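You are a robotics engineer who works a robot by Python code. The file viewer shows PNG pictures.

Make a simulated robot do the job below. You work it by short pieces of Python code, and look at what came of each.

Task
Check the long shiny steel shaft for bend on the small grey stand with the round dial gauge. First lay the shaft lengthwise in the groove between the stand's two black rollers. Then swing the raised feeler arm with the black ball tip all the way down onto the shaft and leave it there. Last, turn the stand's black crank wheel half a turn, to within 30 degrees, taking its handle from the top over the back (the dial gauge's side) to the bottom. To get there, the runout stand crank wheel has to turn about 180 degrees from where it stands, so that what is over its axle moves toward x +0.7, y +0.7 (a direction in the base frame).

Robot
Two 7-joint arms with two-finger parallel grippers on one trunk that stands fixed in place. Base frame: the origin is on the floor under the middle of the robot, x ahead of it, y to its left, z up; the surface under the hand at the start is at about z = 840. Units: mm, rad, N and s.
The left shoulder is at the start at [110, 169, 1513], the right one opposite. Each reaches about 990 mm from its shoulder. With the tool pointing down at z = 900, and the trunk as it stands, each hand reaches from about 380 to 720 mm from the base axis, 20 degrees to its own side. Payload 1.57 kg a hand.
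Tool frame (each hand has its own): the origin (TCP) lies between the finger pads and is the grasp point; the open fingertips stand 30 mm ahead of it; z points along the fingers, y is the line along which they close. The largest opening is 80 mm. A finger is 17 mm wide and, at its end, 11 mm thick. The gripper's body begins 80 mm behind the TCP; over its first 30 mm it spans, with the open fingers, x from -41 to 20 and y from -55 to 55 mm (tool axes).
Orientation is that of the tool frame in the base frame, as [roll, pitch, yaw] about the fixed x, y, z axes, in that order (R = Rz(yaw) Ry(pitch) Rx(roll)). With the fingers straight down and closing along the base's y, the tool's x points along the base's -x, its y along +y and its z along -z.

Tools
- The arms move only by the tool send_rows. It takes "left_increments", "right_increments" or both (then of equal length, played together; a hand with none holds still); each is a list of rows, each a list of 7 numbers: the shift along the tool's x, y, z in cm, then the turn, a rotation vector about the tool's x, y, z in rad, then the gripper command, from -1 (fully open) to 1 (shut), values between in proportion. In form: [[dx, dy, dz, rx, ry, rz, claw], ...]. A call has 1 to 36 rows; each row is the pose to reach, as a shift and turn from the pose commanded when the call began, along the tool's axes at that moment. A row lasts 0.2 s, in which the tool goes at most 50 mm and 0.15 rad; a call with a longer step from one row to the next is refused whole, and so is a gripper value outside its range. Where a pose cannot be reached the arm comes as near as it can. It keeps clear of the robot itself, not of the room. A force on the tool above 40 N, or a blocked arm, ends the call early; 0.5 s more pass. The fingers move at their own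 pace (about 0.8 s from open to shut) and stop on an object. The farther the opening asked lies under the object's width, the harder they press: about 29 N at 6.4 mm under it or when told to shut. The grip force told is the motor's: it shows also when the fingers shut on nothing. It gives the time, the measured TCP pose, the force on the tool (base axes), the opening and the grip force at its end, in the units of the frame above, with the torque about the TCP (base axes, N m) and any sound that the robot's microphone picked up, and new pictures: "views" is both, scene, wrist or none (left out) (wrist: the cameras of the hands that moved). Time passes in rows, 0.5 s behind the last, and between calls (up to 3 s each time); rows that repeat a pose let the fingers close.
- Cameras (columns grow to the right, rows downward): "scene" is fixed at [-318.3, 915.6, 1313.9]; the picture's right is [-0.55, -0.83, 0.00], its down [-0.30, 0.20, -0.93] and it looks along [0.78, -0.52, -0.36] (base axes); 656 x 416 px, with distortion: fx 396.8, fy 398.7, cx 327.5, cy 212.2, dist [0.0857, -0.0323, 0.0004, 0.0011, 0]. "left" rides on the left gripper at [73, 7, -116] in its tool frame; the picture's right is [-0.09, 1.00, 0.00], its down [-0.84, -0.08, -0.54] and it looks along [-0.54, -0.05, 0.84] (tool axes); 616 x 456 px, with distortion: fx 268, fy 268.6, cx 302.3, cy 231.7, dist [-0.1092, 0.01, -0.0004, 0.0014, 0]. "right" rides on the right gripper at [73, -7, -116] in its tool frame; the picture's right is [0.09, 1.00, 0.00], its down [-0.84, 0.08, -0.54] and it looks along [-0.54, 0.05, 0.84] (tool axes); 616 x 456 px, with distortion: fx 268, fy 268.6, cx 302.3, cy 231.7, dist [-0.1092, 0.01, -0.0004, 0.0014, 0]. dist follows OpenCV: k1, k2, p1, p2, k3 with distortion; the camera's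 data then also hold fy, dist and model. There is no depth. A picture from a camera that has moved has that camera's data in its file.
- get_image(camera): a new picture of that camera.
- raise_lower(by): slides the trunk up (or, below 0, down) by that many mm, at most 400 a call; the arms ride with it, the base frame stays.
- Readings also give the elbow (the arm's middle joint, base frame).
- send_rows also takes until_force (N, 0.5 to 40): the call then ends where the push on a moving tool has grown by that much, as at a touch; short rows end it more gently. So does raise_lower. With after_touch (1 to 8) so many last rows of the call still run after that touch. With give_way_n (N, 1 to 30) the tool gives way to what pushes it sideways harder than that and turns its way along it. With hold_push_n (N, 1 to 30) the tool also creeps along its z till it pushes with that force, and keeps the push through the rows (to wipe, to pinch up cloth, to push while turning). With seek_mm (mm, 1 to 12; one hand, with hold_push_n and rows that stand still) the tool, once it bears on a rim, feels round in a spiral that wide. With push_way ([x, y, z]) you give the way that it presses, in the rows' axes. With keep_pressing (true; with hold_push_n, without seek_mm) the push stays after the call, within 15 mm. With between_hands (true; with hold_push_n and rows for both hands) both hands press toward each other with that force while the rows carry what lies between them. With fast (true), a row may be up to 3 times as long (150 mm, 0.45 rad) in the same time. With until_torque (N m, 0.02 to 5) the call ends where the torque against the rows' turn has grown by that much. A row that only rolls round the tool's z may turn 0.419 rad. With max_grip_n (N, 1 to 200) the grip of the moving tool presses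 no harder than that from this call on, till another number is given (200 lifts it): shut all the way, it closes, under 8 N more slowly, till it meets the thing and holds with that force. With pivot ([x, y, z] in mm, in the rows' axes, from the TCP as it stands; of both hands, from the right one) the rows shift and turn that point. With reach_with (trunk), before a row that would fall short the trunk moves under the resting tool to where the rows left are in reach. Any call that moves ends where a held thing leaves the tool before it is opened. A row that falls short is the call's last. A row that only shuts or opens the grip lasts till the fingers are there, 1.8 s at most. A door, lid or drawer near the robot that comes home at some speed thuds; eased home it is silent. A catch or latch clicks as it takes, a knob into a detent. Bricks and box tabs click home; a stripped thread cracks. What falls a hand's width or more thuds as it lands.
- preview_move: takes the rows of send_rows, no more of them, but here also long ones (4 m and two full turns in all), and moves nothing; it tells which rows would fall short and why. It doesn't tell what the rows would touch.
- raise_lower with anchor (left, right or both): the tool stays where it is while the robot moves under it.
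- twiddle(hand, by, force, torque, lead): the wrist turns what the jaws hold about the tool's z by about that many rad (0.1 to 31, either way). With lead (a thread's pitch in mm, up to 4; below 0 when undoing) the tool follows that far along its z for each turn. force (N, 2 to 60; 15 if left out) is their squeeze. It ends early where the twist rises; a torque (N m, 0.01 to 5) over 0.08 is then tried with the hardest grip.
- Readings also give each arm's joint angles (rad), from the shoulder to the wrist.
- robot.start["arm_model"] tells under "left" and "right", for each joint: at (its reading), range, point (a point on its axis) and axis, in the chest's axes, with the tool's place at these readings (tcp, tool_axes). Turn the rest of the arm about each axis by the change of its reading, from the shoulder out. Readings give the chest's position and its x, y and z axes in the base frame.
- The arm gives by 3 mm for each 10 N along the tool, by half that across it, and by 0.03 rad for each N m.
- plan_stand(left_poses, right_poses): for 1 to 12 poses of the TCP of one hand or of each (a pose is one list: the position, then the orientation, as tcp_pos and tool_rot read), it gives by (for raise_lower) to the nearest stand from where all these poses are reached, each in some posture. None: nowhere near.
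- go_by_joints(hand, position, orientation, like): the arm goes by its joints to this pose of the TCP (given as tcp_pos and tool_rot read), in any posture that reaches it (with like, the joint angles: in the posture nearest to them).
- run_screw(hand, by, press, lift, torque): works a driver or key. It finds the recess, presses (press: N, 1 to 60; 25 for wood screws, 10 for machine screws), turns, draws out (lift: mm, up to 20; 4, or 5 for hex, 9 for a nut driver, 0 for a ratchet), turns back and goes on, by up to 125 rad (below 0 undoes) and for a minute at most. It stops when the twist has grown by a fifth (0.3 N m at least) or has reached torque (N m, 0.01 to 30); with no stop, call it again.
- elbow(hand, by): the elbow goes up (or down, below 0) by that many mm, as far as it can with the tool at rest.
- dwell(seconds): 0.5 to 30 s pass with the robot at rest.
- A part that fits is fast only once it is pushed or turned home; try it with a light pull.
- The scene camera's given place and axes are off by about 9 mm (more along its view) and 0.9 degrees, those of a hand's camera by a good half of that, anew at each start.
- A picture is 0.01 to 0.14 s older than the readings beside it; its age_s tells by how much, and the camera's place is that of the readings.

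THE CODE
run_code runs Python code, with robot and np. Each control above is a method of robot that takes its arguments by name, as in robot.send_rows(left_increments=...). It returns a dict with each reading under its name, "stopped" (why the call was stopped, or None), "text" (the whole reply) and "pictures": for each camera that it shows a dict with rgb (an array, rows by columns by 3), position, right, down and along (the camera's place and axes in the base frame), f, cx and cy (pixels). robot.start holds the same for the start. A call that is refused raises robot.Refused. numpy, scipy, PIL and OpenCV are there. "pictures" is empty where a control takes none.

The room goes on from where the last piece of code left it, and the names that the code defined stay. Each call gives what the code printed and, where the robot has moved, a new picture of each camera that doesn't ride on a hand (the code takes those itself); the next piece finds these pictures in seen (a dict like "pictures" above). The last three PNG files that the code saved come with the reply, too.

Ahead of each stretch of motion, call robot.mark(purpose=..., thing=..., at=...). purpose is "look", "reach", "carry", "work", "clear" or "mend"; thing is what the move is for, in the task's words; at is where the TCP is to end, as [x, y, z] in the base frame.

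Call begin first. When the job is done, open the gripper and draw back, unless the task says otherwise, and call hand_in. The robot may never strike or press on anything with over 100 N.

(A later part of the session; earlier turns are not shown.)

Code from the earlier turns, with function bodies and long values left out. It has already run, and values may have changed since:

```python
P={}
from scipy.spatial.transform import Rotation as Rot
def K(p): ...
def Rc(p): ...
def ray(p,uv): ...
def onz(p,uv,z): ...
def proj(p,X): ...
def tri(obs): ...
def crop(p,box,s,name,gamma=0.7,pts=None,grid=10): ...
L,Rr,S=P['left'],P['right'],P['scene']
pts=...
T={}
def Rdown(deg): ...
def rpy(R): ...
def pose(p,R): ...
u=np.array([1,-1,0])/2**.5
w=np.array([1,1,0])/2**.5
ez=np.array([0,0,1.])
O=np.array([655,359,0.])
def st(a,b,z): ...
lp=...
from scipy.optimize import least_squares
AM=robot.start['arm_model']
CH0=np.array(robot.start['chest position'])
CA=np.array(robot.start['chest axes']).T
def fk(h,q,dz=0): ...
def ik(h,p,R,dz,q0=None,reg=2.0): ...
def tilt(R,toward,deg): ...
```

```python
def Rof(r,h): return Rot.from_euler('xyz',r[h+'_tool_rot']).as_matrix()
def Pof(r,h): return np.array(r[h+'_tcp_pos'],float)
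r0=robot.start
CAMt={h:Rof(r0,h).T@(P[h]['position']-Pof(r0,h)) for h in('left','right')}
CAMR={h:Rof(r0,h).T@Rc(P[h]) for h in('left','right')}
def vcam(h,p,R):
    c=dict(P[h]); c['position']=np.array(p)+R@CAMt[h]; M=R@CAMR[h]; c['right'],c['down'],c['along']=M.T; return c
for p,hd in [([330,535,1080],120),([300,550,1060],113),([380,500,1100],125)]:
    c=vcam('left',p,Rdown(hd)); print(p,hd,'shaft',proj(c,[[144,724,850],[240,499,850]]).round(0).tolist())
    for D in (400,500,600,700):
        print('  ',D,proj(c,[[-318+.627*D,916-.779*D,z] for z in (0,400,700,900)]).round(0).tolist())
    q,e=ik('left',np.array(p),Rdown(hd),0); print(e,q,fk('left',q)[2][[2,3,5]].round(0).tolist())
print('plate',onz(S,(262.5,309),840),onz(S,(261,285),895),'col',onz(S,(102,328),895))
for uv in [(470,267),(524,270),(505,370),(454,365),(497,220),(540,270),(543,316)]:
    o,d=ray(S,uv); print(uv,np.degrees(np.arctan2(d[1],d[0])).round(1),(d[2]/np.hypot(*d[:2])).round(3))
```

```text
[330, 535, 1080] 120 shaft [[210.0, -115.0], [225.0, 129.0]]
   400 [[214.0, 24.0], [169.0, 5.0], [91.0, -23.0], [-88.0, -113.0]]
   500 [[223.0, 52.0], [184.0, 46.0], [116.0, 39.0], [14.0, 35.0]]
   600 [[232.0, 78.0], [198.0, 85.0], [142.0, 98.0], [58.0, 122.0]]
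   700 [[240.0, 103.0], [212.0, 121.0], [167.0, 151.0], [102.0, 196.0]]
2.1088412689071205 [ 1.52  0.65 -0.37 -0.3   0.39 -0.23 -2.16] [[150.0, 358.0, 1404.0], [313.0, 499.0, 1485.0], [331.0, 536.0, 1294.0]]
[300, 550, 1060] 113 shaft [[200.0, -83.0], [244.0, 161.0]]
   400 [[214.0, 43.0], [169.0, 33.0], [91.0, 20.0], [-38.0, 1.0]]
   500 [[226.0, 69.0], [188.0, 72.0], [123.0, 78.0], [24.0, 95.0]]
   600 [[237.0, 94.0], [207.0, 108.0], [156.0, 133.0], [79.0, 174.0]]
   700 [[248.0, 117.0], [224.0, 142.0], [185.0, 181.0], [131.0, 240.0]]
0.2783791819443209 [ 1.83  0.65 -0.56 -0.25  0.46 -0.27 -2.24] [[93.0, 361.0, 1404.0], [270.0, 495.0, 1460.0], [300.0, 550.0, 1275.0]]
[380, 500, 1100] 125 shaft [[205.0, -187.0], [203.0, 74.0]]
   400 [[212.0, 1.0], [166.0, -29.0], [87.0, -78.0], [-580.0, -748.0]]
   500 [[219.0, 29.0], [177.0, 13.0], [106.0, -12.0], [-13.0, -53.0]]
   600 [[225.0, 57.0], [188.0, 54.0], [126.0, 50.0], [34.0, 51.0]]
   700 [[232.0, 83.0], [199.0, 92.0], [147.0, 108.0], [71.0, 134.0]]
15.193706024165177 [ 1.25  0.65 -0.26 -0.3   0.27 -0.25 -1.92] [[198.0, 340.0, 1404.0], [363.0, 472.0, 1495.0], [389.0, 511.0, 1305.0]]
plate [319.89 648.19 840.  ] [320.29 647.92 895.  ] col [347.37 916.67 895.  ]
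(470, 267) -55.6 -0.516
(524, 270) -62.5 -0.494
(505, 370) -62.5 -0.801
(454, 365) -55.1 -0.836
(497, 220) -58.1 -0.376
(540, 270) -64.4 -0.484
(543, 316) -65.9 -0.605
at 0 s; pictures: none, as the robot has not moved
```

```python
from scipy.spatial.transform import Slerp
from scipy.interpolate import CubicSpline, PchipInterpolator
CMD={h:(Pof(r0,h),Rof(r0,h)) for h in('left','right')}; GR={'left':-1.,'right':-1.}
def gw(mm): return float(np.clip(1-mm/40.,-1,1))
def torows(h,poses):
    p0,R0=CMD[h]
    return [[float(v) for v in list(R0.T@(np.array(p)-p0)/10)+list(Rot.from_matrix(R0.T@R).as_rotvec())+[g]] for p,R,g in poses]
def ease(n,a=0.3):
    t=np.arange(1,n+1)/n; v=1/(1-a)
    return np.where(t<a,v*t*t/(2*a),np.where(t>1-a,1-v*(1-t)**2/(2*a),v*(t-a/2)))
def line(h,p,R,n,g=None,start=None,ctrl=()):
    p0,R0,g0=start if start else (*CMD[h],GR[h]); g=g0 if g is None else g
    sl=Slerp([0,1],Rot.from_matrix([R0,R])); out=[]
    C=[np.array(p0,float)]+[np.array(c,float) for c in ctrl]+[np.array(p,float)]
    for s in np.clip(ease(n),0,1):
        Q=C
        while len(Q)>1: Q=[a+(b-a)*s for a,b in zip(Q[:-1],Q[1:])]
        out.append((Q[0],sl(s).as_matrix(),g0+(g-g0)*s))
    return out
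LAST=[r0]; LOG=[]
def show(r,hs=('left',)):
    print('t',r['time_s'],'stopped',r['stopped'])
    for h in hs:
        print(h,'pos',Pof(r,h),'err',Pof(r,h)-CMD[h][0],'roterr',np.degrees(Rot.from_matrix(Rof(r,h)@CMD[h][1].T).as_rotvec()),'F',r[h+'_wrist_force'],'T',r[h+'_wrist_torque'],'w',r[h+'_width'],r[h+'_gripper_force'],'\n  q',r[h+'_joint angles'],'elbow',r[h+'_elbow'],'chest',r['chest position'])
    for l in r['text'].splitlines():
        if not l.startswith(('left_','right_','chest','trunk','time_s')): print('  |',l)
def go(left=None,right=None,**kw):
    a={}; D={'left':left,'right':right}; hs=[h for h in D if D[h]]
    for h in hs: a[h+'_increments']=torows(h,D[h])
    r=robot.send_rows(**a,**kw)
    for h in hs:
        if r['stopped']: CMD[h]=(Pof(r,h),Rof(r,h))
        else: CMD[h]=(np.array(D[h][-1][0]),D[h][-1][1])
        GR[h]=D[h][-1][2]
    LAST[0]=r; LOG.append(r); show(r,hs); return r
def prev(left=None,right=None):
    a={}
    if left: a['left_increments']=torows('left',left)
    if right: a['right_increments']=torows('right',right)
    print(robot.preview_move(**a)['text'])
def snap(c,name=None,s=2,gamma=0.75):
    r=robot.get_image(camera=c); p=r['pictures'][c]
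    if c!='scene': p['tcp']=Pof(r,c); p['R']=Rof(r,c); p['width']=r[c+'_width']
    if name: crop(p,(0,0,p['rgb'].shape[1],p['rgb'].shape[0]),s,name,gamma=gamma,grid=40)
    return p
def sim(h,poses,dz,q=None,every=3):
    q=np.array(LAST[0][h+'_joint angles']) if q is None else q
    for i,(p,R,g) in enumerate(poses):
        q,e=ik(h,p,R,dz,q)
        if i%every==0 or i==len(poses)-1: print(i,p.round(0),round(e,1),q,fk(h,q,dz)[2][[2,3,5]].round(0).tolist())
    return q
pa=line('left',[440,468,1075],Rdown(118),12,g=gw(60))
prev(pa); sim('left',pa,0)
c=vcam('left',*pa[-1][:2])
for D in (400,500,600,700):
    print('  ',D,proj(c,[[-318+.627*D,916-.779*D,z] for z in (0,400,700)]).round(0).tolist())
```

```text
left hand would fall short: row 4, 5, 6, 7, 8, 9, 10, 11, 12 (row 4: joint 3, 6 at its end (1 is at the shoulder); short by 30.0 mm and 0.14 rad; no clear posture reaches the last pose from here; it does with the tool turned by [0.227, 0.122, 0.0] rad about the base axes; with reach_with the robot looks for a place from which the rows are in reach)
0 [ 620.  358. 1210.] 0.0 [ 1.24  0.62 -0.56  0.06  0.3  -0.65 -0.04] [[202.0, 341.0, 1398.0], [425.0, 355.0, 1448.0], [620.0, 359.0, 1425.0]]
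3 [ 575.  386. 1177.] 6.8 [ 1.4   0.65 -0.63  0.02  0.36 -0.59 -0.38] [[173.0, 351.0, 1404.0], [397.0, 372.0, 1450.0], [582.0, 390.0, 1391.0]]
6 [ 510.  426. 1127.] 22.1 [ 1.48  0.65 -0.63 -0.07  0.37 -0.48 -0.98] [[158.0, 356.0, 1404.0], [380.0, 394.0, 1450.0], [530.0, 439.0, 1333.0]]
9 [ 452.  461. 1084.] 0.1 [ 1.21  0.65 -0.38 -0.27  0.35 -0.27 -1.74] [[206.0, 336.0, 1404.0], [405.0, 418.0, 1484.0], [452.0, 461.0, 1299.0]]
11 [ 440.  468. 1075.] 0.0 [ 1.25  0.64 -0.39 -0.27  0.34 -0.26 -1.83] [[200.0, 340.0, 1402.0], [398.0, 429.0, 1477.0], [440.0, 468.0, 1290.0]]
   400 [[189.0, -2.0], [131.0, -31.0], [24.0, -89.0]]
   500 [[199.0, 26.0], [147.0, 9.0], [61.0, -15.0]]
   600 [[210.0, 53.0], [164.0, 49.0], [88.0, 45.0]]
   700 [[219.0, 79.0], [180.0, 87.0], [116.0, 102.0]]
at 0 s; pictures: scene
```

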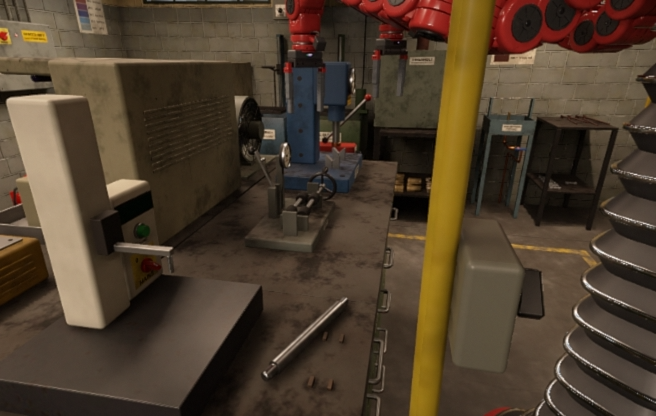

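```python
for tgt,ct in [([450,470,1010],[[580,400,1100]]),([450,480,1030],[[580,420,1120]]),([430,490,990],[[570,420,1080]])]:
    pa=line('left',tgt,Rdown(118),12,g=gw(60),ctrl=ct)
    prev(pa); q=sim('left',pa,0)
    c=vcam('left',*pa[-1][:2])
    for D in (400,500,600,700):
        print('  ',D,proj(c,[[-318+.627*D,916-.779*D,z] for z in (0,400,700)]).round(0).tolist())
for z in (980,950,920):
    pb=line('left',[192,612,z],Rdown(113),10,start=pa[-1],ctrl=[[320,570,970]]); pc=line('left',[192,612,868],Rdown(113),5,start=pb[-1])
    prev(pa+pb+pc); sim('left',pb+pc,0,q)
```

```text
left hand would fall short: row 4, 5, 6, 7, 8, 9, 10, 11, 12 (row 4: joint 3, 6 at its end (1 is at the shoulder); short by 12.0 mm and 0.052 rad; another posture of the arm reaches the last pose; with reach_with the robot looks for a place from which the rows are in reach)
0 [ 621.  358. 1209.] 0.0 [ 1.23  0.62 -0.56  0.06  0.29 -0.64 -0.04] [[203.0, 340.0, 1397.0], [427.0, 355.0, 1447.0], [621.0, 359.0, 1424.0]]
3 [ 594.  381. 1155.] 0.0 [ 1.36  0.6  -0.63  0.03  0.22 -0.59 -0.35] [[181.0, 353.0, 1389.0], [407.0, 369.0, 1426.0], [594.0, 382.0, 1370.0]]
6 [ 536.  421. 1082.] 0.0 [ 1.42  0.6  -0.63 -0.08  0.22 -0.44 -0.9 ] [[169.0, 357.0, 1390.0], [394.0, 388.0, 1427.0], [536.0, 421.0, 1297.0]]
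9 [ 467.  461. 1022.] 0.0 [ 1.54  0.55 -0.63 -0.14  0.09 -0.35 -1.34] [[147.0, 365.0, 1374.0], [367.0, 427.0, 1402.0], [467.0, 461.0, 1237.0]]
11 [ 450.  470. 1010.] 0.0 [ 1.58  0.54 -0.63 -0.14  0.04 -0.33 -1.42] [[140.0, 366.0, 1370.0], [358.0, 437.0, 1394.0], [450.0, 470.0, 1225.0]]
   400 [[180.0, -6.0], [113.0, -39.0], [-75.0, -163.0]]
   500 [[191.0, 24.0], [130.0, 5.0], [22.0, -24.0]]
   600 [[202.0, 52.0], [148.0, 47.0], [55.0, 44.0]]
   700 [[212.0, 80.0], [166.0, 88.0], [87.0, 107.0]]
left hand would fall short: row 5, 6, 7, 8, 9, 10, 11, 12 (row 5: joint 3, 6 at its end (1 is at the shoulder); short by 23.0 mm and 0.087 rad; the last pose is in reach with the trunk moved by 50.0 mm; with reach_with the robot looks for a place from which the rows are in reach)
0 [ 621.  359. 1210.] 0.0 [ 1.23  0.62 -0.56  0.06  0.29 -0.65 -0.04] [[203.0, 340.0, 1397.0], [427.0, 355.0, 1447.0], [621.0, 359.0, 1425.0]]
3 [ 594.  390. 1164.] 0.0 [ 1.37  0.59 -0.63  0.05  0.2  -0.61 -0.36] [[179.0, 354.0, 1388.0], [404.0, 376.0, 1424.0], [594.0, 390.0, 1379.0]]
6 [ 536.  434. 1099.] 0.0 [ 1.46  0.61 -0.63 -0.07  0.25 -0.47 -0.92] [[163.0, 358.0, 1394.0], [386.0, 395.0, 1433.0], [536.0, 434.0, 1314.0]]
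9 [ 467.  472. 1042.] 0.0 [ 1.56  0.58 -0.63 -0.13  0.17 -0.37 -1.4 ] [[143.0, 365.0, 1383.0], [361.0, 429.0, 1416.0], [467.0, 472.0, 1257.0]]
11 [ 450.  480. 1030.] 0.0 [ 1.59  0.57 -0.63 -0.14  0.14 -0.35 -1.49] [[137.0, 366.0, 1379.0], [353.0, 438.0, 1410.0], [450.0, 480.0, 1245.0]]
   400 [[181.0, -1.0], [117.0, -32.0], [-28.0, -113.0]]
   500 [[192.0, 27.0], [134.0, 10.0], [33.0, -13.0]]
   600 [[203.0, 55.0], [151.0, 52.0], [63.0, 51.0]]
   700 [[213.0, 82.0], [169.0, 92.0], [94.0, 111.0]]
left hand would fall short: row 4, 5, 6, 7, 8, 9, 10, 11, 12 (row 4: joint 3, 6 at its end (1 is at the shoulder); short by 20.0 mm and 0.07 rad; another posture of the arm reaches the last pose; with reach_with the robot looks for a place from which the rows are in reach)
0 [ 621.  359. 1208.] 0.0 [ 1.23  0.62 -0.56  0.06  0.29 -0.64 -0.04] [[203.0, 340.0, 1397.0], [427.0, 355.0, 1446.0], [621.0, 359.0, 1423.0]]
3 [ 589.  390. 1146.] 0.0 [ 1.37  0.59 -0.63  0.02  0.2  -0.57 -0.37] [[179.0, 354.0, 1388.0], [405.0, 374.0, 1424.0], [589.0, 391.0, 1361.0]]
6 [ 524.  438. 1065.] 0.0 [ 1.46  0.57 -0.63 -0.08  0.15 -0.43 -0.92] [[162.0, 361.0, 1382.0], [386.0, 403.0, 1414.0], [524.0, 438.0, 1280.0]]
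9 [ 448.  481. 1002.] 0.0 [ 1.61  0.51 -0.63 -0.13 -0.04 -0.35 -1.34] [[134.0, 367.0, 1363.0], [349.0, 446.0, 1382.0], [448.0, 481.0, 1217.0]]
11 [430. 490. 990.] 0.0 [ 1.65  0.5  -0.63 -0.14 -0.09 -0.34 -1.43] [[126.0, 368.0, 1358.0], [337.0, 457.0, 1374.0], [430.0, 490.0, 1205.0]]
   400 [[181.0, 1.0], [113.0, -29.0], [-59.0, -127.0]]
   500 [[193.0, 31.0], [132.0, 15.0], [22.0, -7.0]]
   600 [[204.0, 60.0], [150.0, 59.0], [55.0, 62.0]]
   700 [[214.0, 87.0], [169.0, 100.0], [90.0, 126.0]]
left hand would fall short: row 4, 5, 6, 7, 8, 9, 10, 11, 12, 13, 14, 15, 16, 17, 18, 19, 20, 21, 22, 23, 24, 25, 26, 27 (row 4: joint 3, 6 at its end (1 is at the shoulder); short by 20.0 mm and 0.07 rad; another posture of the arm reaches the last pose; with reach_with the robot looks for a place from which the rows are in reach)
0 [425. 494. 989.] 0.0 [ 1.66  0.5  -0.63 -0.14 -0.09 -0.33 -1.44] [[123.0, 368.0, 1358.0], [333.0, 460.0, 1374.0], [425.0, 494.0, 1204.0]]
3 [349. 542. 980.] 0.0 [ 1.85  0.49 -0.62 -0.15 -0.12 -0.31 -1.65] [[86.0, 367.0, 1355.0], [274.0, 498.0, 1370.0], [349.0, 542.0, 1195.0]]
6 [246. 592. 977.] 0.0 [ 2.08  0.49 -0.61 -0.15 -0.12 -0.31 -1.95] [[42.0, 356.0, 1355.0], [188.0, 532.0, 1369.0], [246.0, 592.0, 1192.0]]
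9 [192. 612. 980.] 0.0 [ 2.2   0.49 -0.59 -0.15 -0.1  -0.31 -2.12] [[22.0, 347.0, 1357.0], [142.0, 542.0, 1371.0], [192.0, 612.0, 1195.0]]
12 [192. 612. 908.] 0.0 [ 2.08  0.41 -0.48 -0.14 -0.39 -0.29 -2.05] [[45.0, 351.0, 1329.0], [146.0, 555.0, 1305.0], [192.0, 612.0, 1123.0]]
14 [192. 612. 868.] 0.0 [ 2.02  0.36 -0.42 -0.11 -0.48 -0.29 -2.09] [[58.0, 349.0, 1317.0], [148.0, 554.0, 1265.0], [192.0, 612.0, 1083.0]]
left hand would fall short: row 4, 5, 6, 7, 8, 9, 10, 11, 12, 13, 14, 15, 16, 17, 18, 19, 20, 21, 22, 23, 24, 25, 26, 27 (row 4: joint 3, 6 at its end (1 is at the shoulder); short by 20.0 mm and 0.07 rad; another posture of the arm reaches the last pose; with reach_with the robot looks for a place from which the rows are in reach)
0 [425. 494. 989.] 0.0 [ 1.66  0.5  -0.63 -0.14 -0.09 -0.33 -1.44] [[123.0, 368.0, 1358.0], [333.0, 460.0, 1374.0], [425.0, 494.0, 1204.0]]
3 [349. 542. 976.] 0.0 [ 1.84  0.48 -0.62 -0.15 -0.14 -0.31 -1.64] [[88.0, 367.0, 1354.0], [275.0, 499.0, 1366.0], [349.0, 542.0, 1191.0]]
6 [246. 592. 959.] 0.0 [ 2.05  0.47 -0.58 -0.15 -0.21 -0.3  -1.92] [[48.0, 357.0, 1348.0], [190.0, 538.0, 1353.0], [246.0, 592.0, 1174.0]]
9 [192. 612. 950.] 0.0 [ 2.14  0.46 -0.55 -0.15 -0.24 -0.3  -2.08] [[32.0, 350.0, 1344.0], [144.0, 550.0, 1344.0], [192.0, 612.0, 1165.0]]
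12 [192. 612. 897.] 0.0 [ 2.06  0.39 -0.46 -0.13 -0.41 -0.28 -2.06] [[49.0, 351.0, 1326.0], [147.0, 556.0, 1294.0], [192.0, 612.0, 1112.0]]
14 [192. 612. 868.] 0.0 [ 2.02  0.36 -0.42 -0.11 -0.47 -0.29 -2.09] [[59.0, 349.0, 1317.0], [148.0, 555.0, 1265.0], [192.0, 612.0, 1083.0]]
left hand would fall short: row 4, 5, 6, 7, 8, 9, 10, 11, 12, 13, 14, 15, 16, 17, 18, 19, 20, 21, 22, 23, 24, 25, 26, 27 (row 4: joint 3, 6 at its end (1 is at the shoulder); short by 20.0 mm and 0.07 rad; another posture of the arm reaches the last pose; with reach_with the robot looks for a place from which the rows are in reach)
0 [425. 494. 989.] 0.0 [ 1.66  0.5  -0.63 -0.14 -0.09 -0.33 -1.44] [[123.0, 368.0, 1358.0], [333.0, 460.0, 1374.0], [425.0, 494.0, 1204.0]]
3 [349. 542. 972.] 0.0 [ 1.84  0.48 -0.61 -0.15 -0.16 -0.31 -1.63] [[89.0, 367.0, 1352.0], [276.0, 500.0, 1363.0], [349.0, 542.0, 1187.0]]
6 [246. 592. 940.] 0.0 [ 2.02  0.44 -0.55 -0.15 -0.29 -0.29 -1.9 ] [[55.0, 358.0, 1340.0], [192.0, 542.0, 1336.0], [246.0, 592.0, 1155.0]]
9 [192. 612. 920.] 0.0 [ 2.09  0.42 -0.5  -0.14 -0.34 -0.29 -2.06] [[42.0, 351.0, 1334.0], [146.0, 555.0, 1317.0], [192.0, 612.0, 1135.0]]
12 [192. 612. 887.] 0.0 [ 2.04  0.38 -0.45 -0.12 -0.44 -0.28 -2.07] [[53.0, 351.0, 1323.0], [148.0, 556.0, 1284.0], [192.0, 612.0, 1102.0]]
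14 [192. 612. 868.] 0.0 [ 2.02  0.36 -0.42 -0.11 -0.47 -0.28 -2.09] [[59.0, 350.0, 1317.0], [149.0, 555.0, 1265.0], [192.0, 612.0, 1083.0]]
at 0 s; pictures: scene
```

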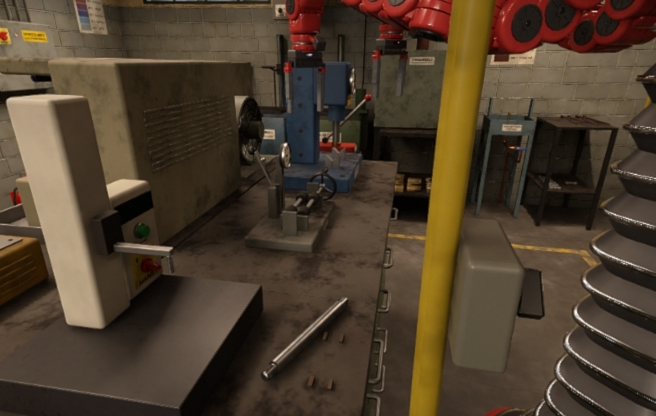

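```python
def build(h):
    m=AM[h]; pt=np.array(m['point']); ax=np.array(m['axis']); q=m['at']; n=np.round(np.linalg.norm(ax,axis=1)).astype(int); a=ax/np.linalg.norm(ax,axis=1)[:,None]
    H=[(0,pt[0],a[0])]; d=np.array([0.0032,0.0012,-1.]); Lk=57.6
    for i in range(1,7):
        ds=[]
        for k in range(n[i]):
            d=Rot.from_rotvec(a[i]*q[i]).apply(d); ds.append(d)
        ps=[pt[i]]
        for k in range(n[i]-2,-1,-1): ps.insert(0,ps[0]-Lk*ds[k])
        for p in ps: H.append((i,p,a[i]))
    return H,d
HH={}
for h in AM:
    HH[h],d=build(h); print(d,np.linalg.norm(np.diff([x[1] for x in HH[h]],axis=0),axis=1))
def rodr(a,t):
    Kk=np.array([[0,-a[2],a[1]],[a[2],0,-a[0]],[-a[1],a[0],0]]); return np.eye(3)+np.sin(t)*Kk+(1-np.cos(t))*Kk@Kk
def fk(h,q,dz=0):
    m=AM[h]; R=np.eye(3); t=np.zeros(3); pts=[]
    for i,p,a in HH[h]:
        pts.append(R@p+t); Ri=rodr(a,q[i]-m['at'][i]); t=t+R@(p-Ri@p); R=R@Ri
    c=CH0+[0,0,dz]
    return CA@(R@np.array(m['tcp'])+t)+c, CA@R@np.array(m['tool_axes']).T, np.array(pts)@CA.T+c
def sim(h,poses,dz,q=None,every=3):
    q=np.array(LAST[0][h+'_joint angles']) if q is None else q
    for i,(p,R,g) in enumerate(poses):
        q,e=ik(h,p,R,dz,q)
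        if i%every==0 or i==len(poses)-1: print(i,p.round(0),round(e,1),q,fk(h,q,dz)[2][[5,9,11]].round(0).tolist())
    return q
rng=np.random.default_rng(0)
def ikm(h,p,R,dz,n=8):
    lo,hi=np.array(AM[h]['range']).T; out=[]
    for k in range(n):
        q0=None if k==0 else rng.uniform(lo,hi)*[0.5,1,1,1,0.5,1,0.3]
        q,e=ik(h,np.array(p,float),R,dz,q0,reg=0.5); out.append((e,q))
    return sorted(out,key=lambda x:x[0])
sim('left',pa,0)
for z in (868,950,1020):
    for e,q in ikm('left',[192,612,z],Rdown(113),0)[:4]: print(z,round(e,1),q,fk('left',q)[2][[5,7,9,11]].round(0).tolist())
```

```text
[ 0.01  0.   -1.  ] [84.97 57.6  57.6  57.54 57.6  57.54 57.6  57.6  57.6  57.53 54.54 57.6  57.6  60.  ]
[ 0.01  0.   -1.  ] [84.99 57.6  57.6  57.56 57.6  57.51 57.6  57.6  57.6  57.55 54.62 57.6  57.6  60.  ]
0 [ 621.  359. 1208.] 0.0 [ 1.23  0.63 -0.56  0.06  0.3  -0.64 -0.04] [[202.0, 340.0, 1397.0], [426.0, 355.0, 1447.0], [531.0, 357.0, 1486.0]]
3 [ 589.  390. 1146.] 5.5 [ 1.36  0.49 -0.63  0.12 -0.11 -0.68 -0.43] [[181.0, 338.0, 1335.0], [405.0, 365.0, 1369.0], [504.0, 380.0, 1419.0]]
6 [ 524.  438. 1065.] 27.5 [ 1.42  0.33 -0.63  0.18 -0.62 -0.68 -1.18] [[165.0, 304.0, 1272.0], [383.0, 361.0, 1284.0], [471.0, 412.0, 1331.0]]
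9 [ 448.  481. 1002.] 0.0 [ 1.29  0.17 -0.62  0.35 -1.17 -0.67 -2.14] [[164.0, 237.0, 1227.0], [365.0, 306.0, 1227.0], [409.0, 398.0, 1275.0]]
11 [430. 490. 990.] 0.0 [ 1.32  0.15 -0.62  0.36 -1.18 -0.66 -2.27] [[161.0, 233.0, 1224.0], [358.0, 310.0, 1219.0], [396.0, 405.0, 1265.0]]
868 0.0 [ 0.65  0.11  0.55  0.26 -2.13  0.54  0.84] [[134.0, 227.0, 1215.0], [97.0, 326.0, 1171.0], [110.0, 438.0, 1154.0], [158.0, 539.0, 1160.0]]
868 0.0 [ 0.64  0.11  0.56  0.25 -2.12  0.54  0.84] [[134.0, 227.0, 1215.0], [97.0, 326.0, 1172.0], [110.0, 438.0, 1155.0], [158.0, 539.0, 1160.0]]
868 0.0 [ 1.68  0.14 -0.28  0.35  2.62  0.62  0.38] [[118.0, 244.0, 1215.0], [170.0, 308.0, 1137.0], [196.0, 417.0, 1117.0], [194.0, 524.0, 1149.0]]
868 0.0 [ 0.44  0.08  0.63  0.2  -1.97  0.51  0.81] [[132.0, 219.0, 1215.0], [103.0, 325.0, 1183.0], [117.0, 438.0, 1167.0], [162.0, 541.0, 1163.0]]
950 0.0 [ 1.97  0.13 -0.6   0.34  2.    0.62  0.21] [[116.0, 240.0, 1220.0], [200.0, 311.0, 1190.0], [230.0, 420.0, 1197.0], [209.0, 525.0, 1230.0]]
950 0.0 [ 1.73  0.15 -0.43  0.4  -0.87 -0.68 -2.92] [[122.0, 249.0, 1220.0], [196.0, 314.0, 1165.0], [226.0, 422.0, 1171.0], [208.0, 521.0, 1222.0]]
950 0.0 [ 1.84  0.14 -0.51  0.37  2.14  0.65  0.21] [[119.0, 246.0, 1220.0], [200.0, 312.0, 1177.0], [230.0, 421.0, 1183.0], [210.0, 523.0, 1226.0]]
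950 0.0 [ 1.76  0.15 -0.45  0.39  2.24  0.67  0.22] [[121.0, 248.0, 1220.0], [197.0, 313.0, 1168.0], [227.0, 422.0, 1174.0], [209.0, 521.0, 1223.0]]
1020 6.3 [ 0.92  0.16  0.63  0.39  1.25 -0.68 -2.1 ] [[130.0, 253.0, 1227.0], [68.0, 345.0, 1207.0], [76.0, 455.0, 1234.0], [134.0, 535.0, 1286.0]]
1020 6.3 [ 0.92  0.16  0.63  0.39 -1.89  0.68  1.04] [[130.0, 253.0, 1227.0], [68.0, 345.0, 1207.0], [76.0, 455.0, 1234.0], [135.0, 535.0, 1286.0]]
1020 6.4 [ 1.86  0.16 -0.63  0.39  1.89  0.68  0.13] [[121.0, 255.0, 1227.0], [212.0, 319.0, 1207.0], [244.0, 424.0, 1234.0], [218.0, 519.0, 1286.0]]
1020 6.4 [ 1.86  0.16 -0.63  0.39  1.89  0.68  0.13] [[121.0, 255.0, 1227.0], [212.0, 319.0, 1207.0], [244.0, 424.0, 1234.0], [218.0, 519.0, 1286.0]]
at 0 s; pictures: none, as the robot has not moved
```

```python
from scipy.optimize import minimize
SH=fk('left',AM['left']['at'])[2][0]
lo,hi=np.array(AM['left']['range']).T
def band(r,tau):
    zt=np.array([np.sin(np.radians(tau)),0,-np.cos(np.radians(tau))]); out=[]
    def con(q):
        p,R,_=fk('left',q); xx=np.cross([0,1,0],zt); return np.r_[(p[:2]-SH[:2]-[r,0])/100,3*R[:,2]@xx,3*R[1,2]]
    for sg in (1,-1):
        best=None
        for q0 in ([0.7,0.3,-0.5,0.2,-0.5,-0.5,0],[0.1,0.2,-0.1,0.1,0,-0.3,0]):
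            s=minimize(lambda q:sg*fk('left',q)[0][2]/100,q0,bounds=list(zip(lo,hi)),constraints={'type':'eq','fun':con},method='SLSQP')
            if np.abs(con(s.x)).max()<1e-3 and fk('left',s.x)[1][:,2]@zt>0 and (best is None or s.fun<best): best=s.fun
        out.append(None if best is None else round(sg*best*100))
    return out
for tau in (0,10,20,30,45,60):
    print(tau,[(r,band(r,tau)) for r in (400,450,500,550,580,620,660,700,740)])
```

```text
0 [(400, [671, 1007]), (450, [717, 1011]), (500, [776, 1031]), (550, [855, 1255]), (580, [921, 1269]), (620, [1121, 1148]), (660, [None, None]), (700, [None, None]), (740, [None, None])]
10 [(400, [642, 1072]), (450, [681, 1067]), (500, [729, 1075]), (550, [790, 1105]), (580, [836, 1305]), (620, [916, 1324]), (660, [1072, 1210]), (700, [None, None]), (740, [None, None])]
20 [(400, [627, 1165]), (450, [660, 1139]), (500, [700, 1138]), (550, [749, 1152]), (580, [785, 1175]), (620, [844, 1368]), (660, [924, 1368]), (700, [1068, 1240]), (740, [None, None])]
30 [(400, [624, 992]), (450, [652, 1228]), (500, [686, 1213]), (550, [728, 1218]), (580, [758, 1232]), (620, [805, 1419]), (660, [864, 1442]), (700, [944, 1387]), (740, [1092, 1256])]
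45 [(400, [641, 982]), (450, [663, 1035]), (500, [690, 1338]), (550, [724, 1335]), (580, [748, 1345]), (620, [786, 1506]), (660, [830, 1533]), (700, [886, 1499]), (740, [959, 1448])]
60 [(400, [678, 1014]), (450, [696, 1055]), (500, [719, 1119]), (550, [748, 1461]), (580, [768, 1476]), (620, [800, 1608]), (660, [837, 1611]), (700, [882, 1586]), (740, [938, 1550])]
at 0 s; pictures: none, as the robot has not moved
```

```python
pa=line('left',[250,615,975],Rdown(118),18,g=gw(55),ctrl=[[590,450,1090],[470,590,985]])
print([(int(np.hypot(*(p[:2]-SH[:2]))),int(p[2])) for p,_,_ in pa])
pb=line('left',[192,612,873],Rdown(113),6,start=pa[-1],ctrl=[[192,612,950]])
pc=line('left',st(0,0,990),Rdown(135),9,start=pb[-1],ctrl=[[192,612,1000],[400,480,990]])
pd=line('left',st(0,0,952),Rdown(135),3,start=pc[-1])
prev(pa+pb+pc+pd); sim('left',pa+pb+pc+pd,0,every=2)
```

```text
[(545, 1209), (545, 1201), (544, 1188), (543, 1170), (541, 1147), (538, 1121), (534, 1096), (528, 1073), (522, 1051), (515, 1032), (507, 1015), (498, 1001), (488, 989), (480, 982), (473, 978), (469, 976), (466, 975), (465, 975)]
every row is in reach
0 [ 622.  359. 1210.] 0.0 [ 1.22  0.63 -0.56  0.06  0.3  -0.64 -0.03] [[203.0, 339.0, 1398.0], [427.0, 355.0, 1448.0], [532.0, 357.0, 1487.0]]
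2 [ 615.  376. 1189.] 0.0 [ 1.28  0.61 -0.57  0.05  0.26 -0.63 -0.13] [[195.0, 343.0, 1391.0], [420.0, 365.0, 1434.0], [527.0, 371.0, 1468.0]]
4 [ 596.  412. 1147.] 0.0 [ 1.39  0.59 -0.61  0.04  0.18 -0.6  -0.34] [[177.0, 350.0, 1379.0], [402.0, 385.0, 1407.0], [511.0, 401.0, 1431.0]]
6 [ 558.  462. 1096.] 1.5 [ 1.48  0.65 -0.63 -0.06  0.35 -0.48 -0.67] [[160.0, 355.0, 1405.0], [383.0, 410.0, 1410.0], [489.0, 442.0, 1395.0]]
8 [ 507.  511. 1052.] 4.1 [ 1.58  0.65 -0.63 -0.12  0.37 -0.42 -1.  ] [[143.0, 359.0, 1405.0], [357.0, 439.0, 1393.0], [452.0, 486.0, 1358.0]]
10 [ 441.  556. 1015.] 6.3 [ 1.69  0.65 -0.63 -0.16  0.4  -0.36 -1.36] [[122.0, 361.0, 1405.0], [321.0, 467.0, 1379.0], [400.0, 527.0, 1326.0]]
12 [361. 591. 990.] 10.4 [ 1.82  0.65 -0.63 -0.2   0.44 -0.32 -1.74] [[97.0, 361.0, 1405.0], [274.0, 494.0, 1368.0], [334.0, 563.0, 1302.0]]
14 [292. 609. 978.] 16.0 [ 1.94  0.65 -0.63 -0.22  0.47 -0.3  -2.03] [[73.0, 358.0, 1405.0], [229.0, 512.0, 1362.0], [274.0, 585.0, 1290.0]]
16 [255. 614. 975.] 19.8 [ 2.02  0.65 -0.63 -0.22  0.48 -0.3  -2.18] [[60.0, 355.0, 1405.0], [203.0, 520.0, 1360.0], [241.0, 595.0, 1286.0]]
18 [243. 615. 971.] 20.4 [ 2.03  0.65 -0.63 -0.23  0.49 -0.29 -2.23] [[57.0, 354.0, 1405.0], [196.0, 521.0, 1358.0], [230.0, 596.0, 1282.0]]
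20 [206. 613. 937.] 9.0 [ 2.05  0.65 -0.63 -0.28  0.59 -0.22 -2.43] [[54.0, 353.0, 1405.0], [181.0, 520.0, 1344.0], [199.0, 587.0, 1255.0]]
22 [192. 612. 883.] 0.0 [ 2.03  0.58 -0.54 -0.28  0.31 -0.18 -2.39] [[53.0, 355.0, 1378.0], [162.0, 529.0, 1305.0], [182.0, 583.0, 1209.0]]
24 [193. 612. 884.] 0.0 [ 2.03  0.58 -0.54 -0.28  0.31 -0.18 -2.38] [[52.0, 354.0, 1378.0], [163.0, 529.0, 1306.0], [182.0, 583.0, 1209.0]]
26 [232. 587. 947.] 26.2 [ 1.98  0.65 -0.63 -0.28  0.59 -0.24 -2.31] [[66.0, 356.0, 1405.0], [205.0, 515.0, 1344.0], [228.0, 580.0, 1256.0]]
28 [370. 507. 984.] 51.6 [ 1.66  0.65 -0.63 -0.23  0.51 -0.31 -1.73] [[127.0, 361.0, 1405.0], [316.0, 466.0, 1357.0], [375.0, 524.0, 1280.0]]
30 [567. 402. 990.] 0.0 [ 1.19  0.64 -0.58 -0.2   0.4  -0.32 -1.13] [[209.0, 335.0, 1404.0], [430.0, 360.0, 1371.0], [517.0, 386.0, 1306.0]]
32 [655. 359. 990.] 0.0 [ 0.72  0.55 -0.27 -0.11  0.04 -0.4  -0.98] [[267.0, 287.0, 1363.0], [491.0, 327.0, 1340.0], [593.0, 347.0, 1299.0]]
34 [655. 359. 962.] 0.0 [ 0.65  0.52 -0.22 -0.09 -0.01 -0.39 -0.99] [[270.0, 277.0, 1348.0], [492.0, 324.0, 1313.0], [593.0, 346.0, 1271.0]]
35 [655. 359. 952.] 0.0 [ 0.62  0.51 -0.2  -0.08 -0.02 -0.4  -1.  ] [[272.0, 273.0, 1343.0], [492.0, 323.0, 1303.0], [593.0, 345.0, 1261.0]]
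at 0 s; pictures: scene
```

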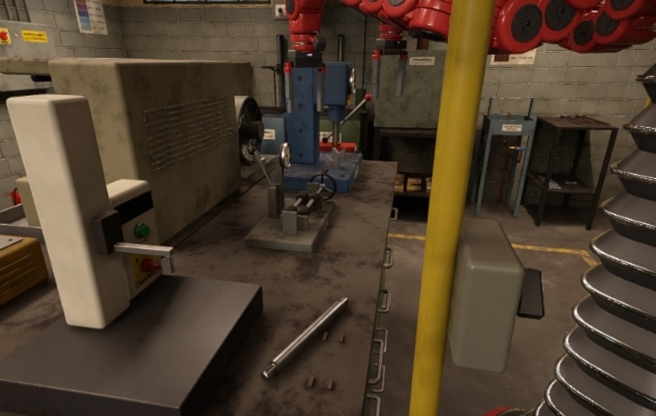

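```python
pa=line('left',[470,535,1025],Rdown(138),11,g=gw(66),ctrl=[[585,450,1095]])
pb=line('left',[200,635,978],Rdown(114),11,g=gw(55),start=pa[-1],ctrl=[[360,605,980]])
pc=line('left',[192,612,873],Rdown(113),6,start=pb[-1],ctrl=[[192,612,950]])
t=robot.preview_move(left_increments=torows('left',pa+pb+pc))['text']; print(t)
if t.startswith('every'):
    robot.mark(purpose='reach',thing='long shiny steel shaft',at=[192,612,873])
    r=go(left=pa); V1=snap('left','a.png'); S1=snap('scene')
    print(fk('left',r['left_joint angles'],r['chest position'][2]-CH0[2]))
```

```text
left hand would fall short: row 8 (row 8: joint 3, 6 at its end (1 is at the shoulder); short by 39.0 mm and 0.087 rad; another posture of the arm reaches the last pose; with reach_with the robot looks for a place from which the rows are in reach)
at 0 s; pictures: scene
```

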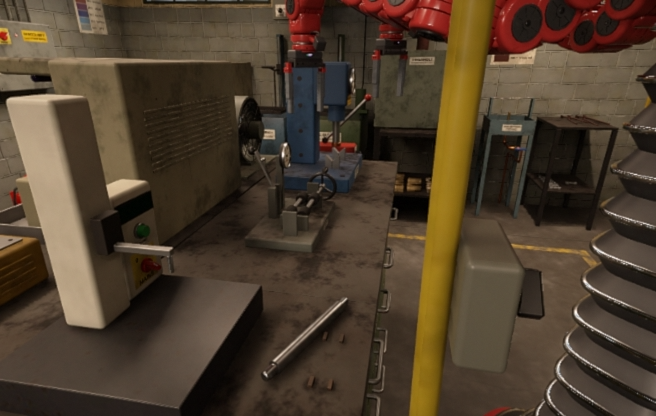

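```python
pa=line('left',[485,565,1005],Rdown(138),12,g=gw(66),ctrl=[[595,460,1095]])
pb=line('left',[200,635,972],Rdown(114),11,g=gw(55),start=pa[-1],ctrl=[[360,625,972]])
pc=line('left',[192,612,873],Rdown(113),6,start=pb[-1],ctrl=[[192,612,950]])
print([(int(np.hypot(*(p[:2]-SH[:2]))),int(p[2])) for p,_,_ in pa+pb])
t=robot.preview_move(left_increments=torows('left',pa+pb+pc))['text']; print(t)
if t.startswith('every'):
    robot.mark(purpose='reach',thing='long shiny steel shaft',at=[192,612,873])
    r=go(left=pa); V1=snap('left','a.png'); S1=snap('scene')
    print(fk('left',r['left_joint angles'],r['chest position'][2]-CH0[2]))
```

```text
[(545, 1208), (546, 1197), (547, 1178), (547, 1152), (547, 1127), (546, 1101), (546, 1077), (544, 1054), (544, 1032), (543, 1017), (543, 1007), (543, 1005), (541, 1003), (536, 1000), (528, 994), (518, 987), (507, 982), (498, 978), (489, 975), (481, 973), (475, 972), (473, 972), (472, 972)]
left hand would fall short: row 19, 20, 21, 22, 23, 24, 25, 26 (row 19: joint 2, 3 at its end (1 is at the shoulder); short by 20.0 mm and 0.035 rad; another posture of the arm reaches the last pose; with reach_with the robot looks for a place from which the rows are in reach)
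at 0 s; pictures: scene
```

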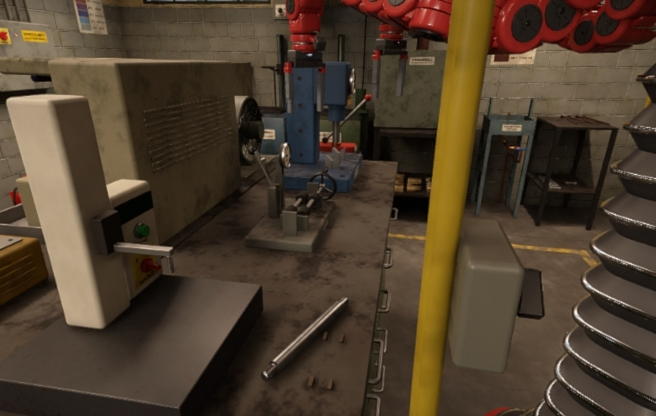

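```python
for mid,tl in [([450,500,1020],10),([450,500,1020],15),([450,500,1020],20),([470,520,1000],10),([470,520,1000],15),([430,490,1030],20),([430,490,1000],15),([480,540,990],8)]:
    out=np.r_[np.array(mid[:2])-SH[:2],0]
    pa=line('left',mid,tilt(Rdown(138),out,tl),12,g=gw(66),ctrl=[[580,430,1095]])
    pb=line('left',[200,635,972],Rdown(114),10,g=gw(55),start=pa[-1],ctrl=[[340,580,972]])
    pc=line('left',[192,612,873],Rdown(113),4,start=pb[-1],ctrl=[[192,612,950]])
    pd=line('left',st(0,0,985),Rdown(135),10,start=pc[-1],ctrl=[[192,612,1000],[400,480,985]])
    t=robot.preview_move(left_increments=torows('left',pa+pb+pc+pd))['text']; print(mid,tl,t[:200])
```

```text
[450, 500, 1020] 10 left hand would fall short: row 4, 5, 6, 7, 8, 9, 10, 11, 12, 13, 14, 15, 16, 17, 18, 19, 20, 21, 22, 23, 24, 25, 26, 27, 28, 29, 30, 31, 32, 33, 34 (row 4: joint 3, 6 at its end (1 is at the shoulder
[450, 500, 1020] 15 left hand would fall short: row 4, 5, 6, 7, 8, 9, 10, 11, 12, 13, 14, 15, 16, 17, 18, 19, 20, 21, 22, 23, 24, 25, 26, 27, 28, 29, 30, 31, 32, 33, 34 (row 4: joint 3, 6 at its end (1 is at the shoulder
[450, 500, 1020] 20 left hand would fall short: row 4, 5, 6, 7, 8, 9, 10, 11, 12, 13, 14, 15, 16, 17, 18, 19, 20, 21, 22, 23, 24, 25, 26, 27, 28, 29, 30, 31, 32, 33, 34 (row 4: joint 3, 6 at its end (1 is at the shoulder
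[470, 520, 1000] 10 left hand would fall short: row 4, 5, 6, 7, 8, 9, 10, 11, 12, 13, 14, 15, 16, 17, 18, 19, 20, 21, 22, 23, 24, 25, 26, 27, 28, 29, 30, 31, 32, 33, 34 (row 4: joint 3, 6 at its end (1 is at the shoulder
[470, 520, 1000] 15 left hand would fall short: row 4, 5, 6, 7, 8, 9, 10, 11, 12, 13, 14, 15, 16, 17, 18, 19, 20, 21, 22, 23, 24, 25, 26, 27, 28, 29, 30, 31, 32, 33, 34 (row 4: joint 3, 6 at its end (1 is at the shoulder
[430, 490, 1030] 20 left hand would fall short: row 4, 5, 6, 7, 8, 9, 10, 11, 12, 13, 14, 15, 16, 17, 18, 19, 20, 21, 22, 23, 24, 25, 26, 27, 28, 29, 30, 31, 32, 33, 34 (row 4: joint 3, 6 at its end (1 is at the shoulder
[430, 490, 1000] 15 left hand would fall short: row 4, 5, 6, 7, 8, 9, 10, 11, 12, 13, 14, 15, 16, 17, 18, 19, 20, 21, 22, 23, 24, 25, 26, 27, 28, 29, 30, 31, 32, 33, 34 (row 4: joint 3, 6 at its end (1 is at the shoulder
[480, 540, 990] 8 left hand would fall short: row 4, 5, 6, 7, 8, 9, 10, 11, 12, 13, 14, 15, 16, 17, 18, 19, 20, 21, 22, 23, 24, 25, 26, 27, 28, 29, 30, 31, 32, 33, 34 (row 4: joint 3, 6 at its end (1 is at the shoulder
at 0 s; pictures: scene
```

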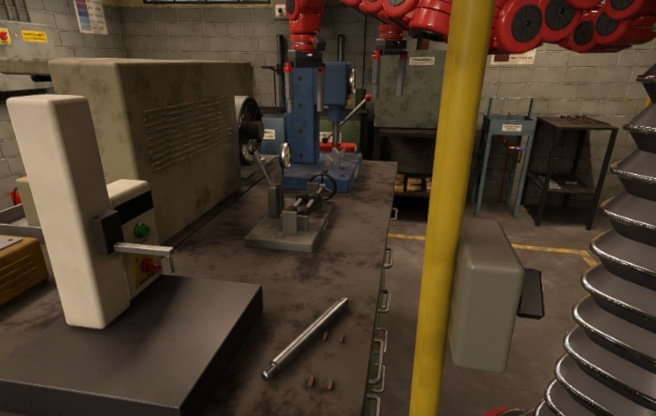

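```python
def ikc(h,p,R,dz,q0):
    # posture with the most margin to the joint ends, near q0's branch
    lo,hi=np.array(AM[h]['range']).T; sc=np.round(np.linalg.norm(AM[h]['axis'],axis=1))
    def con(q):
        a,b,_=fk(h,q,dz); return np.r_[(a-p)/100,3*Rot.from_matrix(b@R.T).as_rotvec()]
    f=lambda q:np.sum(np.exp(-4*(q-lo)*sc)+np.exp(-4*(hi-q)*sc))
    s=minimize(f,q0,bounds=list(zip(lo,hi)),constraints={'type':'eq','fun':con},method='SLSQP',options={'maxiter':200})
    return s.x,np.abs(con(s.x)).max()*100
q0=np.array(r0['left_joint angles'])
for p,hd in [([200,635,972],114),([200,635,960],114),([192,612,873],113),([420,540,990],130)]:
    q,e=ikc('left',np.array(p),Rdown(hd),0,[1.73,0.15,-0.43,0.4,-0.87,-0.68,-2.7]); print(p,q,e)
    if p[2]>965:
        for s in np.linspace(0,1,9):
            a,b,c=fk('left',q0+(q-q0)*s); print('   ',a.round(0),b[:,2],c[[5,7,9,11]].round(0).tolist())
```

```text
[200, 635, 972] [ 1.85  0.18 -0.5   0.35 -0.92 -0.67 -2.84] 1.4673469195258804e-07
    [ 618.  358. 1216.] [-0. -0. -1.] [[200.0, 341.0, 1400.0], [313.0, 351.0, 1419.0], [423.0, 356.0, 1451.0], [527.0, 357.0, 1493.0]]
    [ 615.  415. 1205.] [ 0.07  0.   -1.  ] [[186.0, 347.0, 1375.0], [298.0, 369.0, 1388.0], [406.0, 387.0, 1424.0], [506.0, 401.0, 1473.0]]
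    [ 601.  476. 1191.] [ 0.14  0.02 -0.99] [[172.0, 348.0, 1349.0], [281.0, 382.0, 1357.0], [385.0, 414.0, 1394.0], [477.0, 443.0, 1451.0]]
    [ 570.  538. 1171.] [ 0.18  0.05 -0.98] [[157.0, 344.0, 1325.0], [263.0, 389.0, 1325.0], [360.0, 437.0, 1362.0], [442.0, 482.0, 1424.0]]
    [ 522.  594. 1144.] [ 0.2   0.08 -0.98] [[143.0, 336.0, 1301.0], [244.0, 390.0, 1293.0], [333.0, 452.0, 1329.0], [401.0, 514.0, 1394.0]]
    [ 457.  639. 1109.] [ 0.18  0.11 -0.98] [[131.0, 323.0, 1279.0], [226.0, 384.0, 1263.0], [304.0, 461.0, 1296.0], [355.0, 537.0, 1360.0]]
    [ 377.  665. 1067.] [ 0.13  0.11 -0.99] [[121.0, 306.0, 1259.0], [210.0, 373.0, 1234.0], [275.0, 463.0, 1262.0], [306.0, 551.0, 1323.0]]
    [ 289.  665. 1020.] [ 0.07  0.08 -0.99] [[115.0, 285.0, 1241.0], [198.0, 356.0, 1208.0], [247.0, 457.0, 1228.0], [258.0, 553.0, 1284.0]]
    [200. 635. 972.] [-0.  0. -1.] [[113.0, 263.0, 1227.0], [189.0, 335.0, 1185.0], [222.0, 443.0, 1197.0], [211.0, 543.0, 1245.0]]
[200, 635, 960] [ 1.84  0.18 -0.48  0.35 -0.88 -0.66 -2.82] 5.3496819418796804e-08
[192, 612, 873] [ 0.93  0.13  0.4   0.33  0.75 -0.59 -2.3 ] 2.3280866116692778e-05
[420, 540, 990] [ 1.38  0.2  -0.52  0.33 -0.93 -0.68 -2.03] 1.1450752481323434e-05
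    [ 618.  358. 1216.] [-0. -0. -1.] [[200.0, 341.0, 1400.0], [313.0, 351.0, 1419.0], [423.0, 356.0, 1451.0], [527.0, 357.0, 1493.0]]
    [ 627.  384. 1204.] [ 0.07  0.01 -1.  ] [[196.0, 342.0, 1376.0], [310.0, 357.0, 1389.0], [419.0, 368.0, 1424.0], [519.0, 375.0, 1473.0]]
    [ 631.  414. 1190.] [ 0.12  0.02 -0.99] [[192.0, 340.0, 1351.0], [305.0, 359.0, 1359.0], [412.0, 378.0, 1396.0], [508.0, 394.0, 1452.0]]
    [ 626.  446. 1172.] [ 0.17  0.03 -0.99] [[187.0, 334.0, 1327.0], [299.0, 358.0, 1328.0], [404.0, 385.0, 1366.0], [494.0, 412.0, 1427.0]]
    [ 610.  479. 1147.] [ 0.19  0.04 -0.98] [[181.0, 325.0, 1304.0], [293.0, 352.0, 1298.0], [395.0, 389.0, 1335.0], [477.0, 429.0, 1399.0]]
    [ 581.  509. 1116.] [ 0.18  0.06 -0.98] [[175.0, 313.0, 1283.0], [285.0, 341.0, 1270.0], [383.0, 389.0, 1304.0], [457.0, 443.0, 1368.0]]
    [ 539.  533. 1078.] [ 0.15  0.06 -0.99] [[169.0, 297.0, 1263.0], [277.0, 327.0, 1242.0], [371.0, 385.0, 1272.0], [435.0, 453.0, 1335.0]]
    [ 485.  544. 1035.] [ 0.08  0.04 -1.  ] [[162.0, 279.0, 1246.0], [269.0, 309.0, 1218.0], [357.0, 377.0, 1241.0], [410.0, 457.0, 1299.0]]
    [420. 540. 990.] [ 0.  0. -1.] [[156.0, 258.0, 1232.0], [260.0, 287.0, 1196.0], [342.0, 364.0, 1211.0], [383.0, 455.0, 1262.0]]
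at 0 s; pictures: none, as the robot has not moved
```

```python
robot.mark(purpose='reach',thing='long shiny steel shaft',at=[192,612,873])
def goj(h,p,R,like):
    r=robot.go_by_joints(hand=h,position=[float(v) for v in p],orientation=[float(v) for v in rpy(R)],like=[float(v) for v in like])
    CMD[h]=(np.array(p,float),R) if not r['stopped'] else (Pof(r,h),Rof(r,h)); LAST[0]=r; LOG.append(r); show(r,[h]); return r
r=goj('left',[200,635,970],Rdown(114),[1.85,0.18,-0.5,0.35,-0.92,-0.67,-2.84])
V1=snap('left','a.png'); S1=snap('scene')
print(V1['tcp'],fk('left',r['left_joint angles'],r['chest position'][2]-CH0[2])[0])
```

```text
Traceback (most recent call last):
  File "code16", line 6, in <module>
    r=goj('left',[200,635,970],Rdown(114),[1.85,0.18,-0.5,0.35,-0.92,-0.67,-2.84])
  File "code16", line 4, in goj
    r=robot.go_by_joints(hand=h,position=[float(v) for v in p],orientation=[float(v) for v in rpy(R)],like=[float(v) for v in like])
Refused: it found no way there; nothing moved
at 0 s; pictures: scene
```

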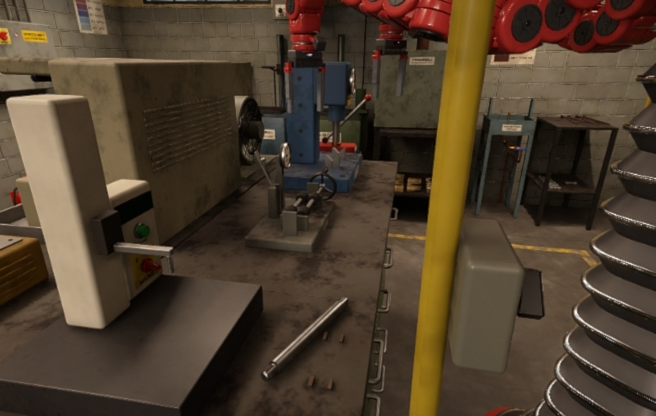

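```python
def jpath(h,q0,q1,n,pend,Rend,g1,dz=0,bump=None):
    p0,R0=CMD[h]; a0,b0,_=fk(h,q0,dz); a1,b1,_=fk(h,q1,dz); out=[]
    e0=Rot.from_matrix(R0@b0.T).as_rotvec(); e1=Rot.from_matrix(Rend@b1.T).as_rotvec()
    for s in np.clip(ease(n,0.22),0,1):
        q=q0+(q1-q0)*s
        if bump is not None: q=q+np.array(bump)*np.sin(np.pi*s)
        a,b,_=fk(h,q,dz)
        out.append((a+(p0-a0)*(1-s)+(np.array(pend)-a1)*s,Rot.from_rotvec(e0*(1-s)+e1*s).as_matrix()@b,GR[h]+(g1-GR[h])*s))
    return out
for ph,tl,bp in [([200,635,965],0,0),([200,635,965],0,0.03),([200,640,975],8,0),([200,640,975],8,0.02),([200,645,975],12,0.0)]:
    Rh=tilt(Rdown(114),[-0.39,0.92,0],tl)
    q1,e=ik('left',np.array(ph),Rh,0,[1.85,0.18,-0.5,0.35,-0.92,-0.62,-2.7])
    pa=jpath('left',q0,q1,19,ph,Rh,gw(55),bump=[0,0,0,0,0,bp,0])
    pc=line('left',[192,612,873],Rdown(113),5,start=pa[-1],ctrl=[[192,612,930]])
    pd=line('left',st(0,0,985),Rdown(135),12,start=pc[-1],ctrl=[[192,612,990],[400,500,985]])
    t=robot.preview_move(left_increments=torows('left',pa+pc+pd))['text']; print(ph,tl,bp,q1,e,'\n',t[:300])
```

```text
[200, 635, 965] 0 0 [ 1.87  0.18 -0.51  0.34 -0.92 -0.66 -2.83] 0.003368790170560545 
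 every row is in reach
[200, 635, 965] 0 0.03 [ 1.87  0.18 -0.51  0.34 -0.92 -0.66 -2.83] 0.003368790170560545 
 every row is in reach
[200, 640, 975] 8 0 [ 1.76  0.15 -0.52  0.38 -1.05 -0.63 -2.89] 0.013651999844841034 
 every row is in reach
[200, 640, 975] 8 0.02 [ 1.76  0.15 -0.52  0.38 -1.05 -0.63 -2.89] 0.013651999844841034 
 every row is in reach
[200, 645, 975] 12 0.0 [ 1.71  0.14 -0.51  0.4  -1.08 -0.6  -2.9 ] 0.01631122642954521 
 every row is in reach
at 0 s; pictures: scene
```

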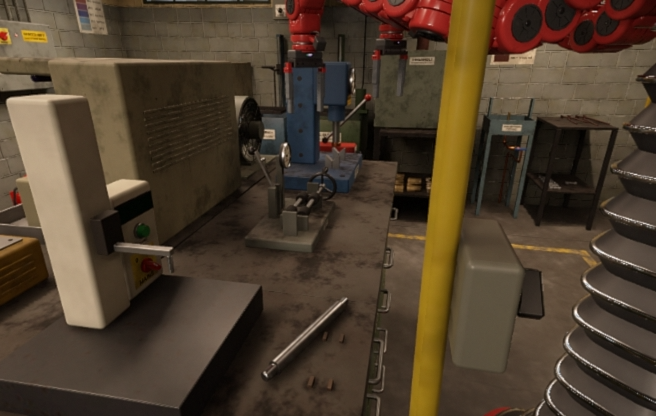

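```python
pm=[425,560,990]; Rm=tilt(Rdown(128),[0.65,0.75,0],5)
q1,e=ik('left',np.array(pm),Rm,0,[1.38,0.2,-0.52,0.33,-0.93,-0.64,-2.03]); print(q1,e)
pa=jpath('left',q0,q1,14,pm,Rm,gw(64))
pb=line('left',[200,635,965],Rdown(114),9,g=gw(55),start=pa[-1],ctrl=[[320,615,970]])
pc=line('left',[192,612,873],Rdown(113),3,start=pb[-1],ctrl=[[192,612,930]])
pd=line('left',st(0,0,985),Rdown(135),10,start=pc[-1],ctrl=[[192,612,990],[400,500,985]])
t=robot.preview_move(left_increments=torows('left',pa+pb+pc+pd))['text']; print(t)
if t.startswith('every'):
    robot.mark(purpose='reach',thing='long shiny steel shaft',at=[192,612,873])
    r=go(left=pa); V1=snap('left','a.png'); S1=snap('scene')
    print(V1['tcp'],fk('left',r['left_joint angles'],r['chest position'][2]-CH0[2])[0])
```

```text
[ 1.41  0.19 -0.53  0.34 -0.92 -0.65 -2.08] 0.002454304154311092
every row is in reach
Traceback (most recent call last):
  File "code18", line 11, in <module>
    r=go(left=pa); V1=snap('left','a.png'); S1=snap('scene')
  File "code7", line 31, in go
    r=robot.send_rows(**a,**kw)
Refused: row 11 steps farther than a row can; nothing moved
at 0 s; pictures: scene
```

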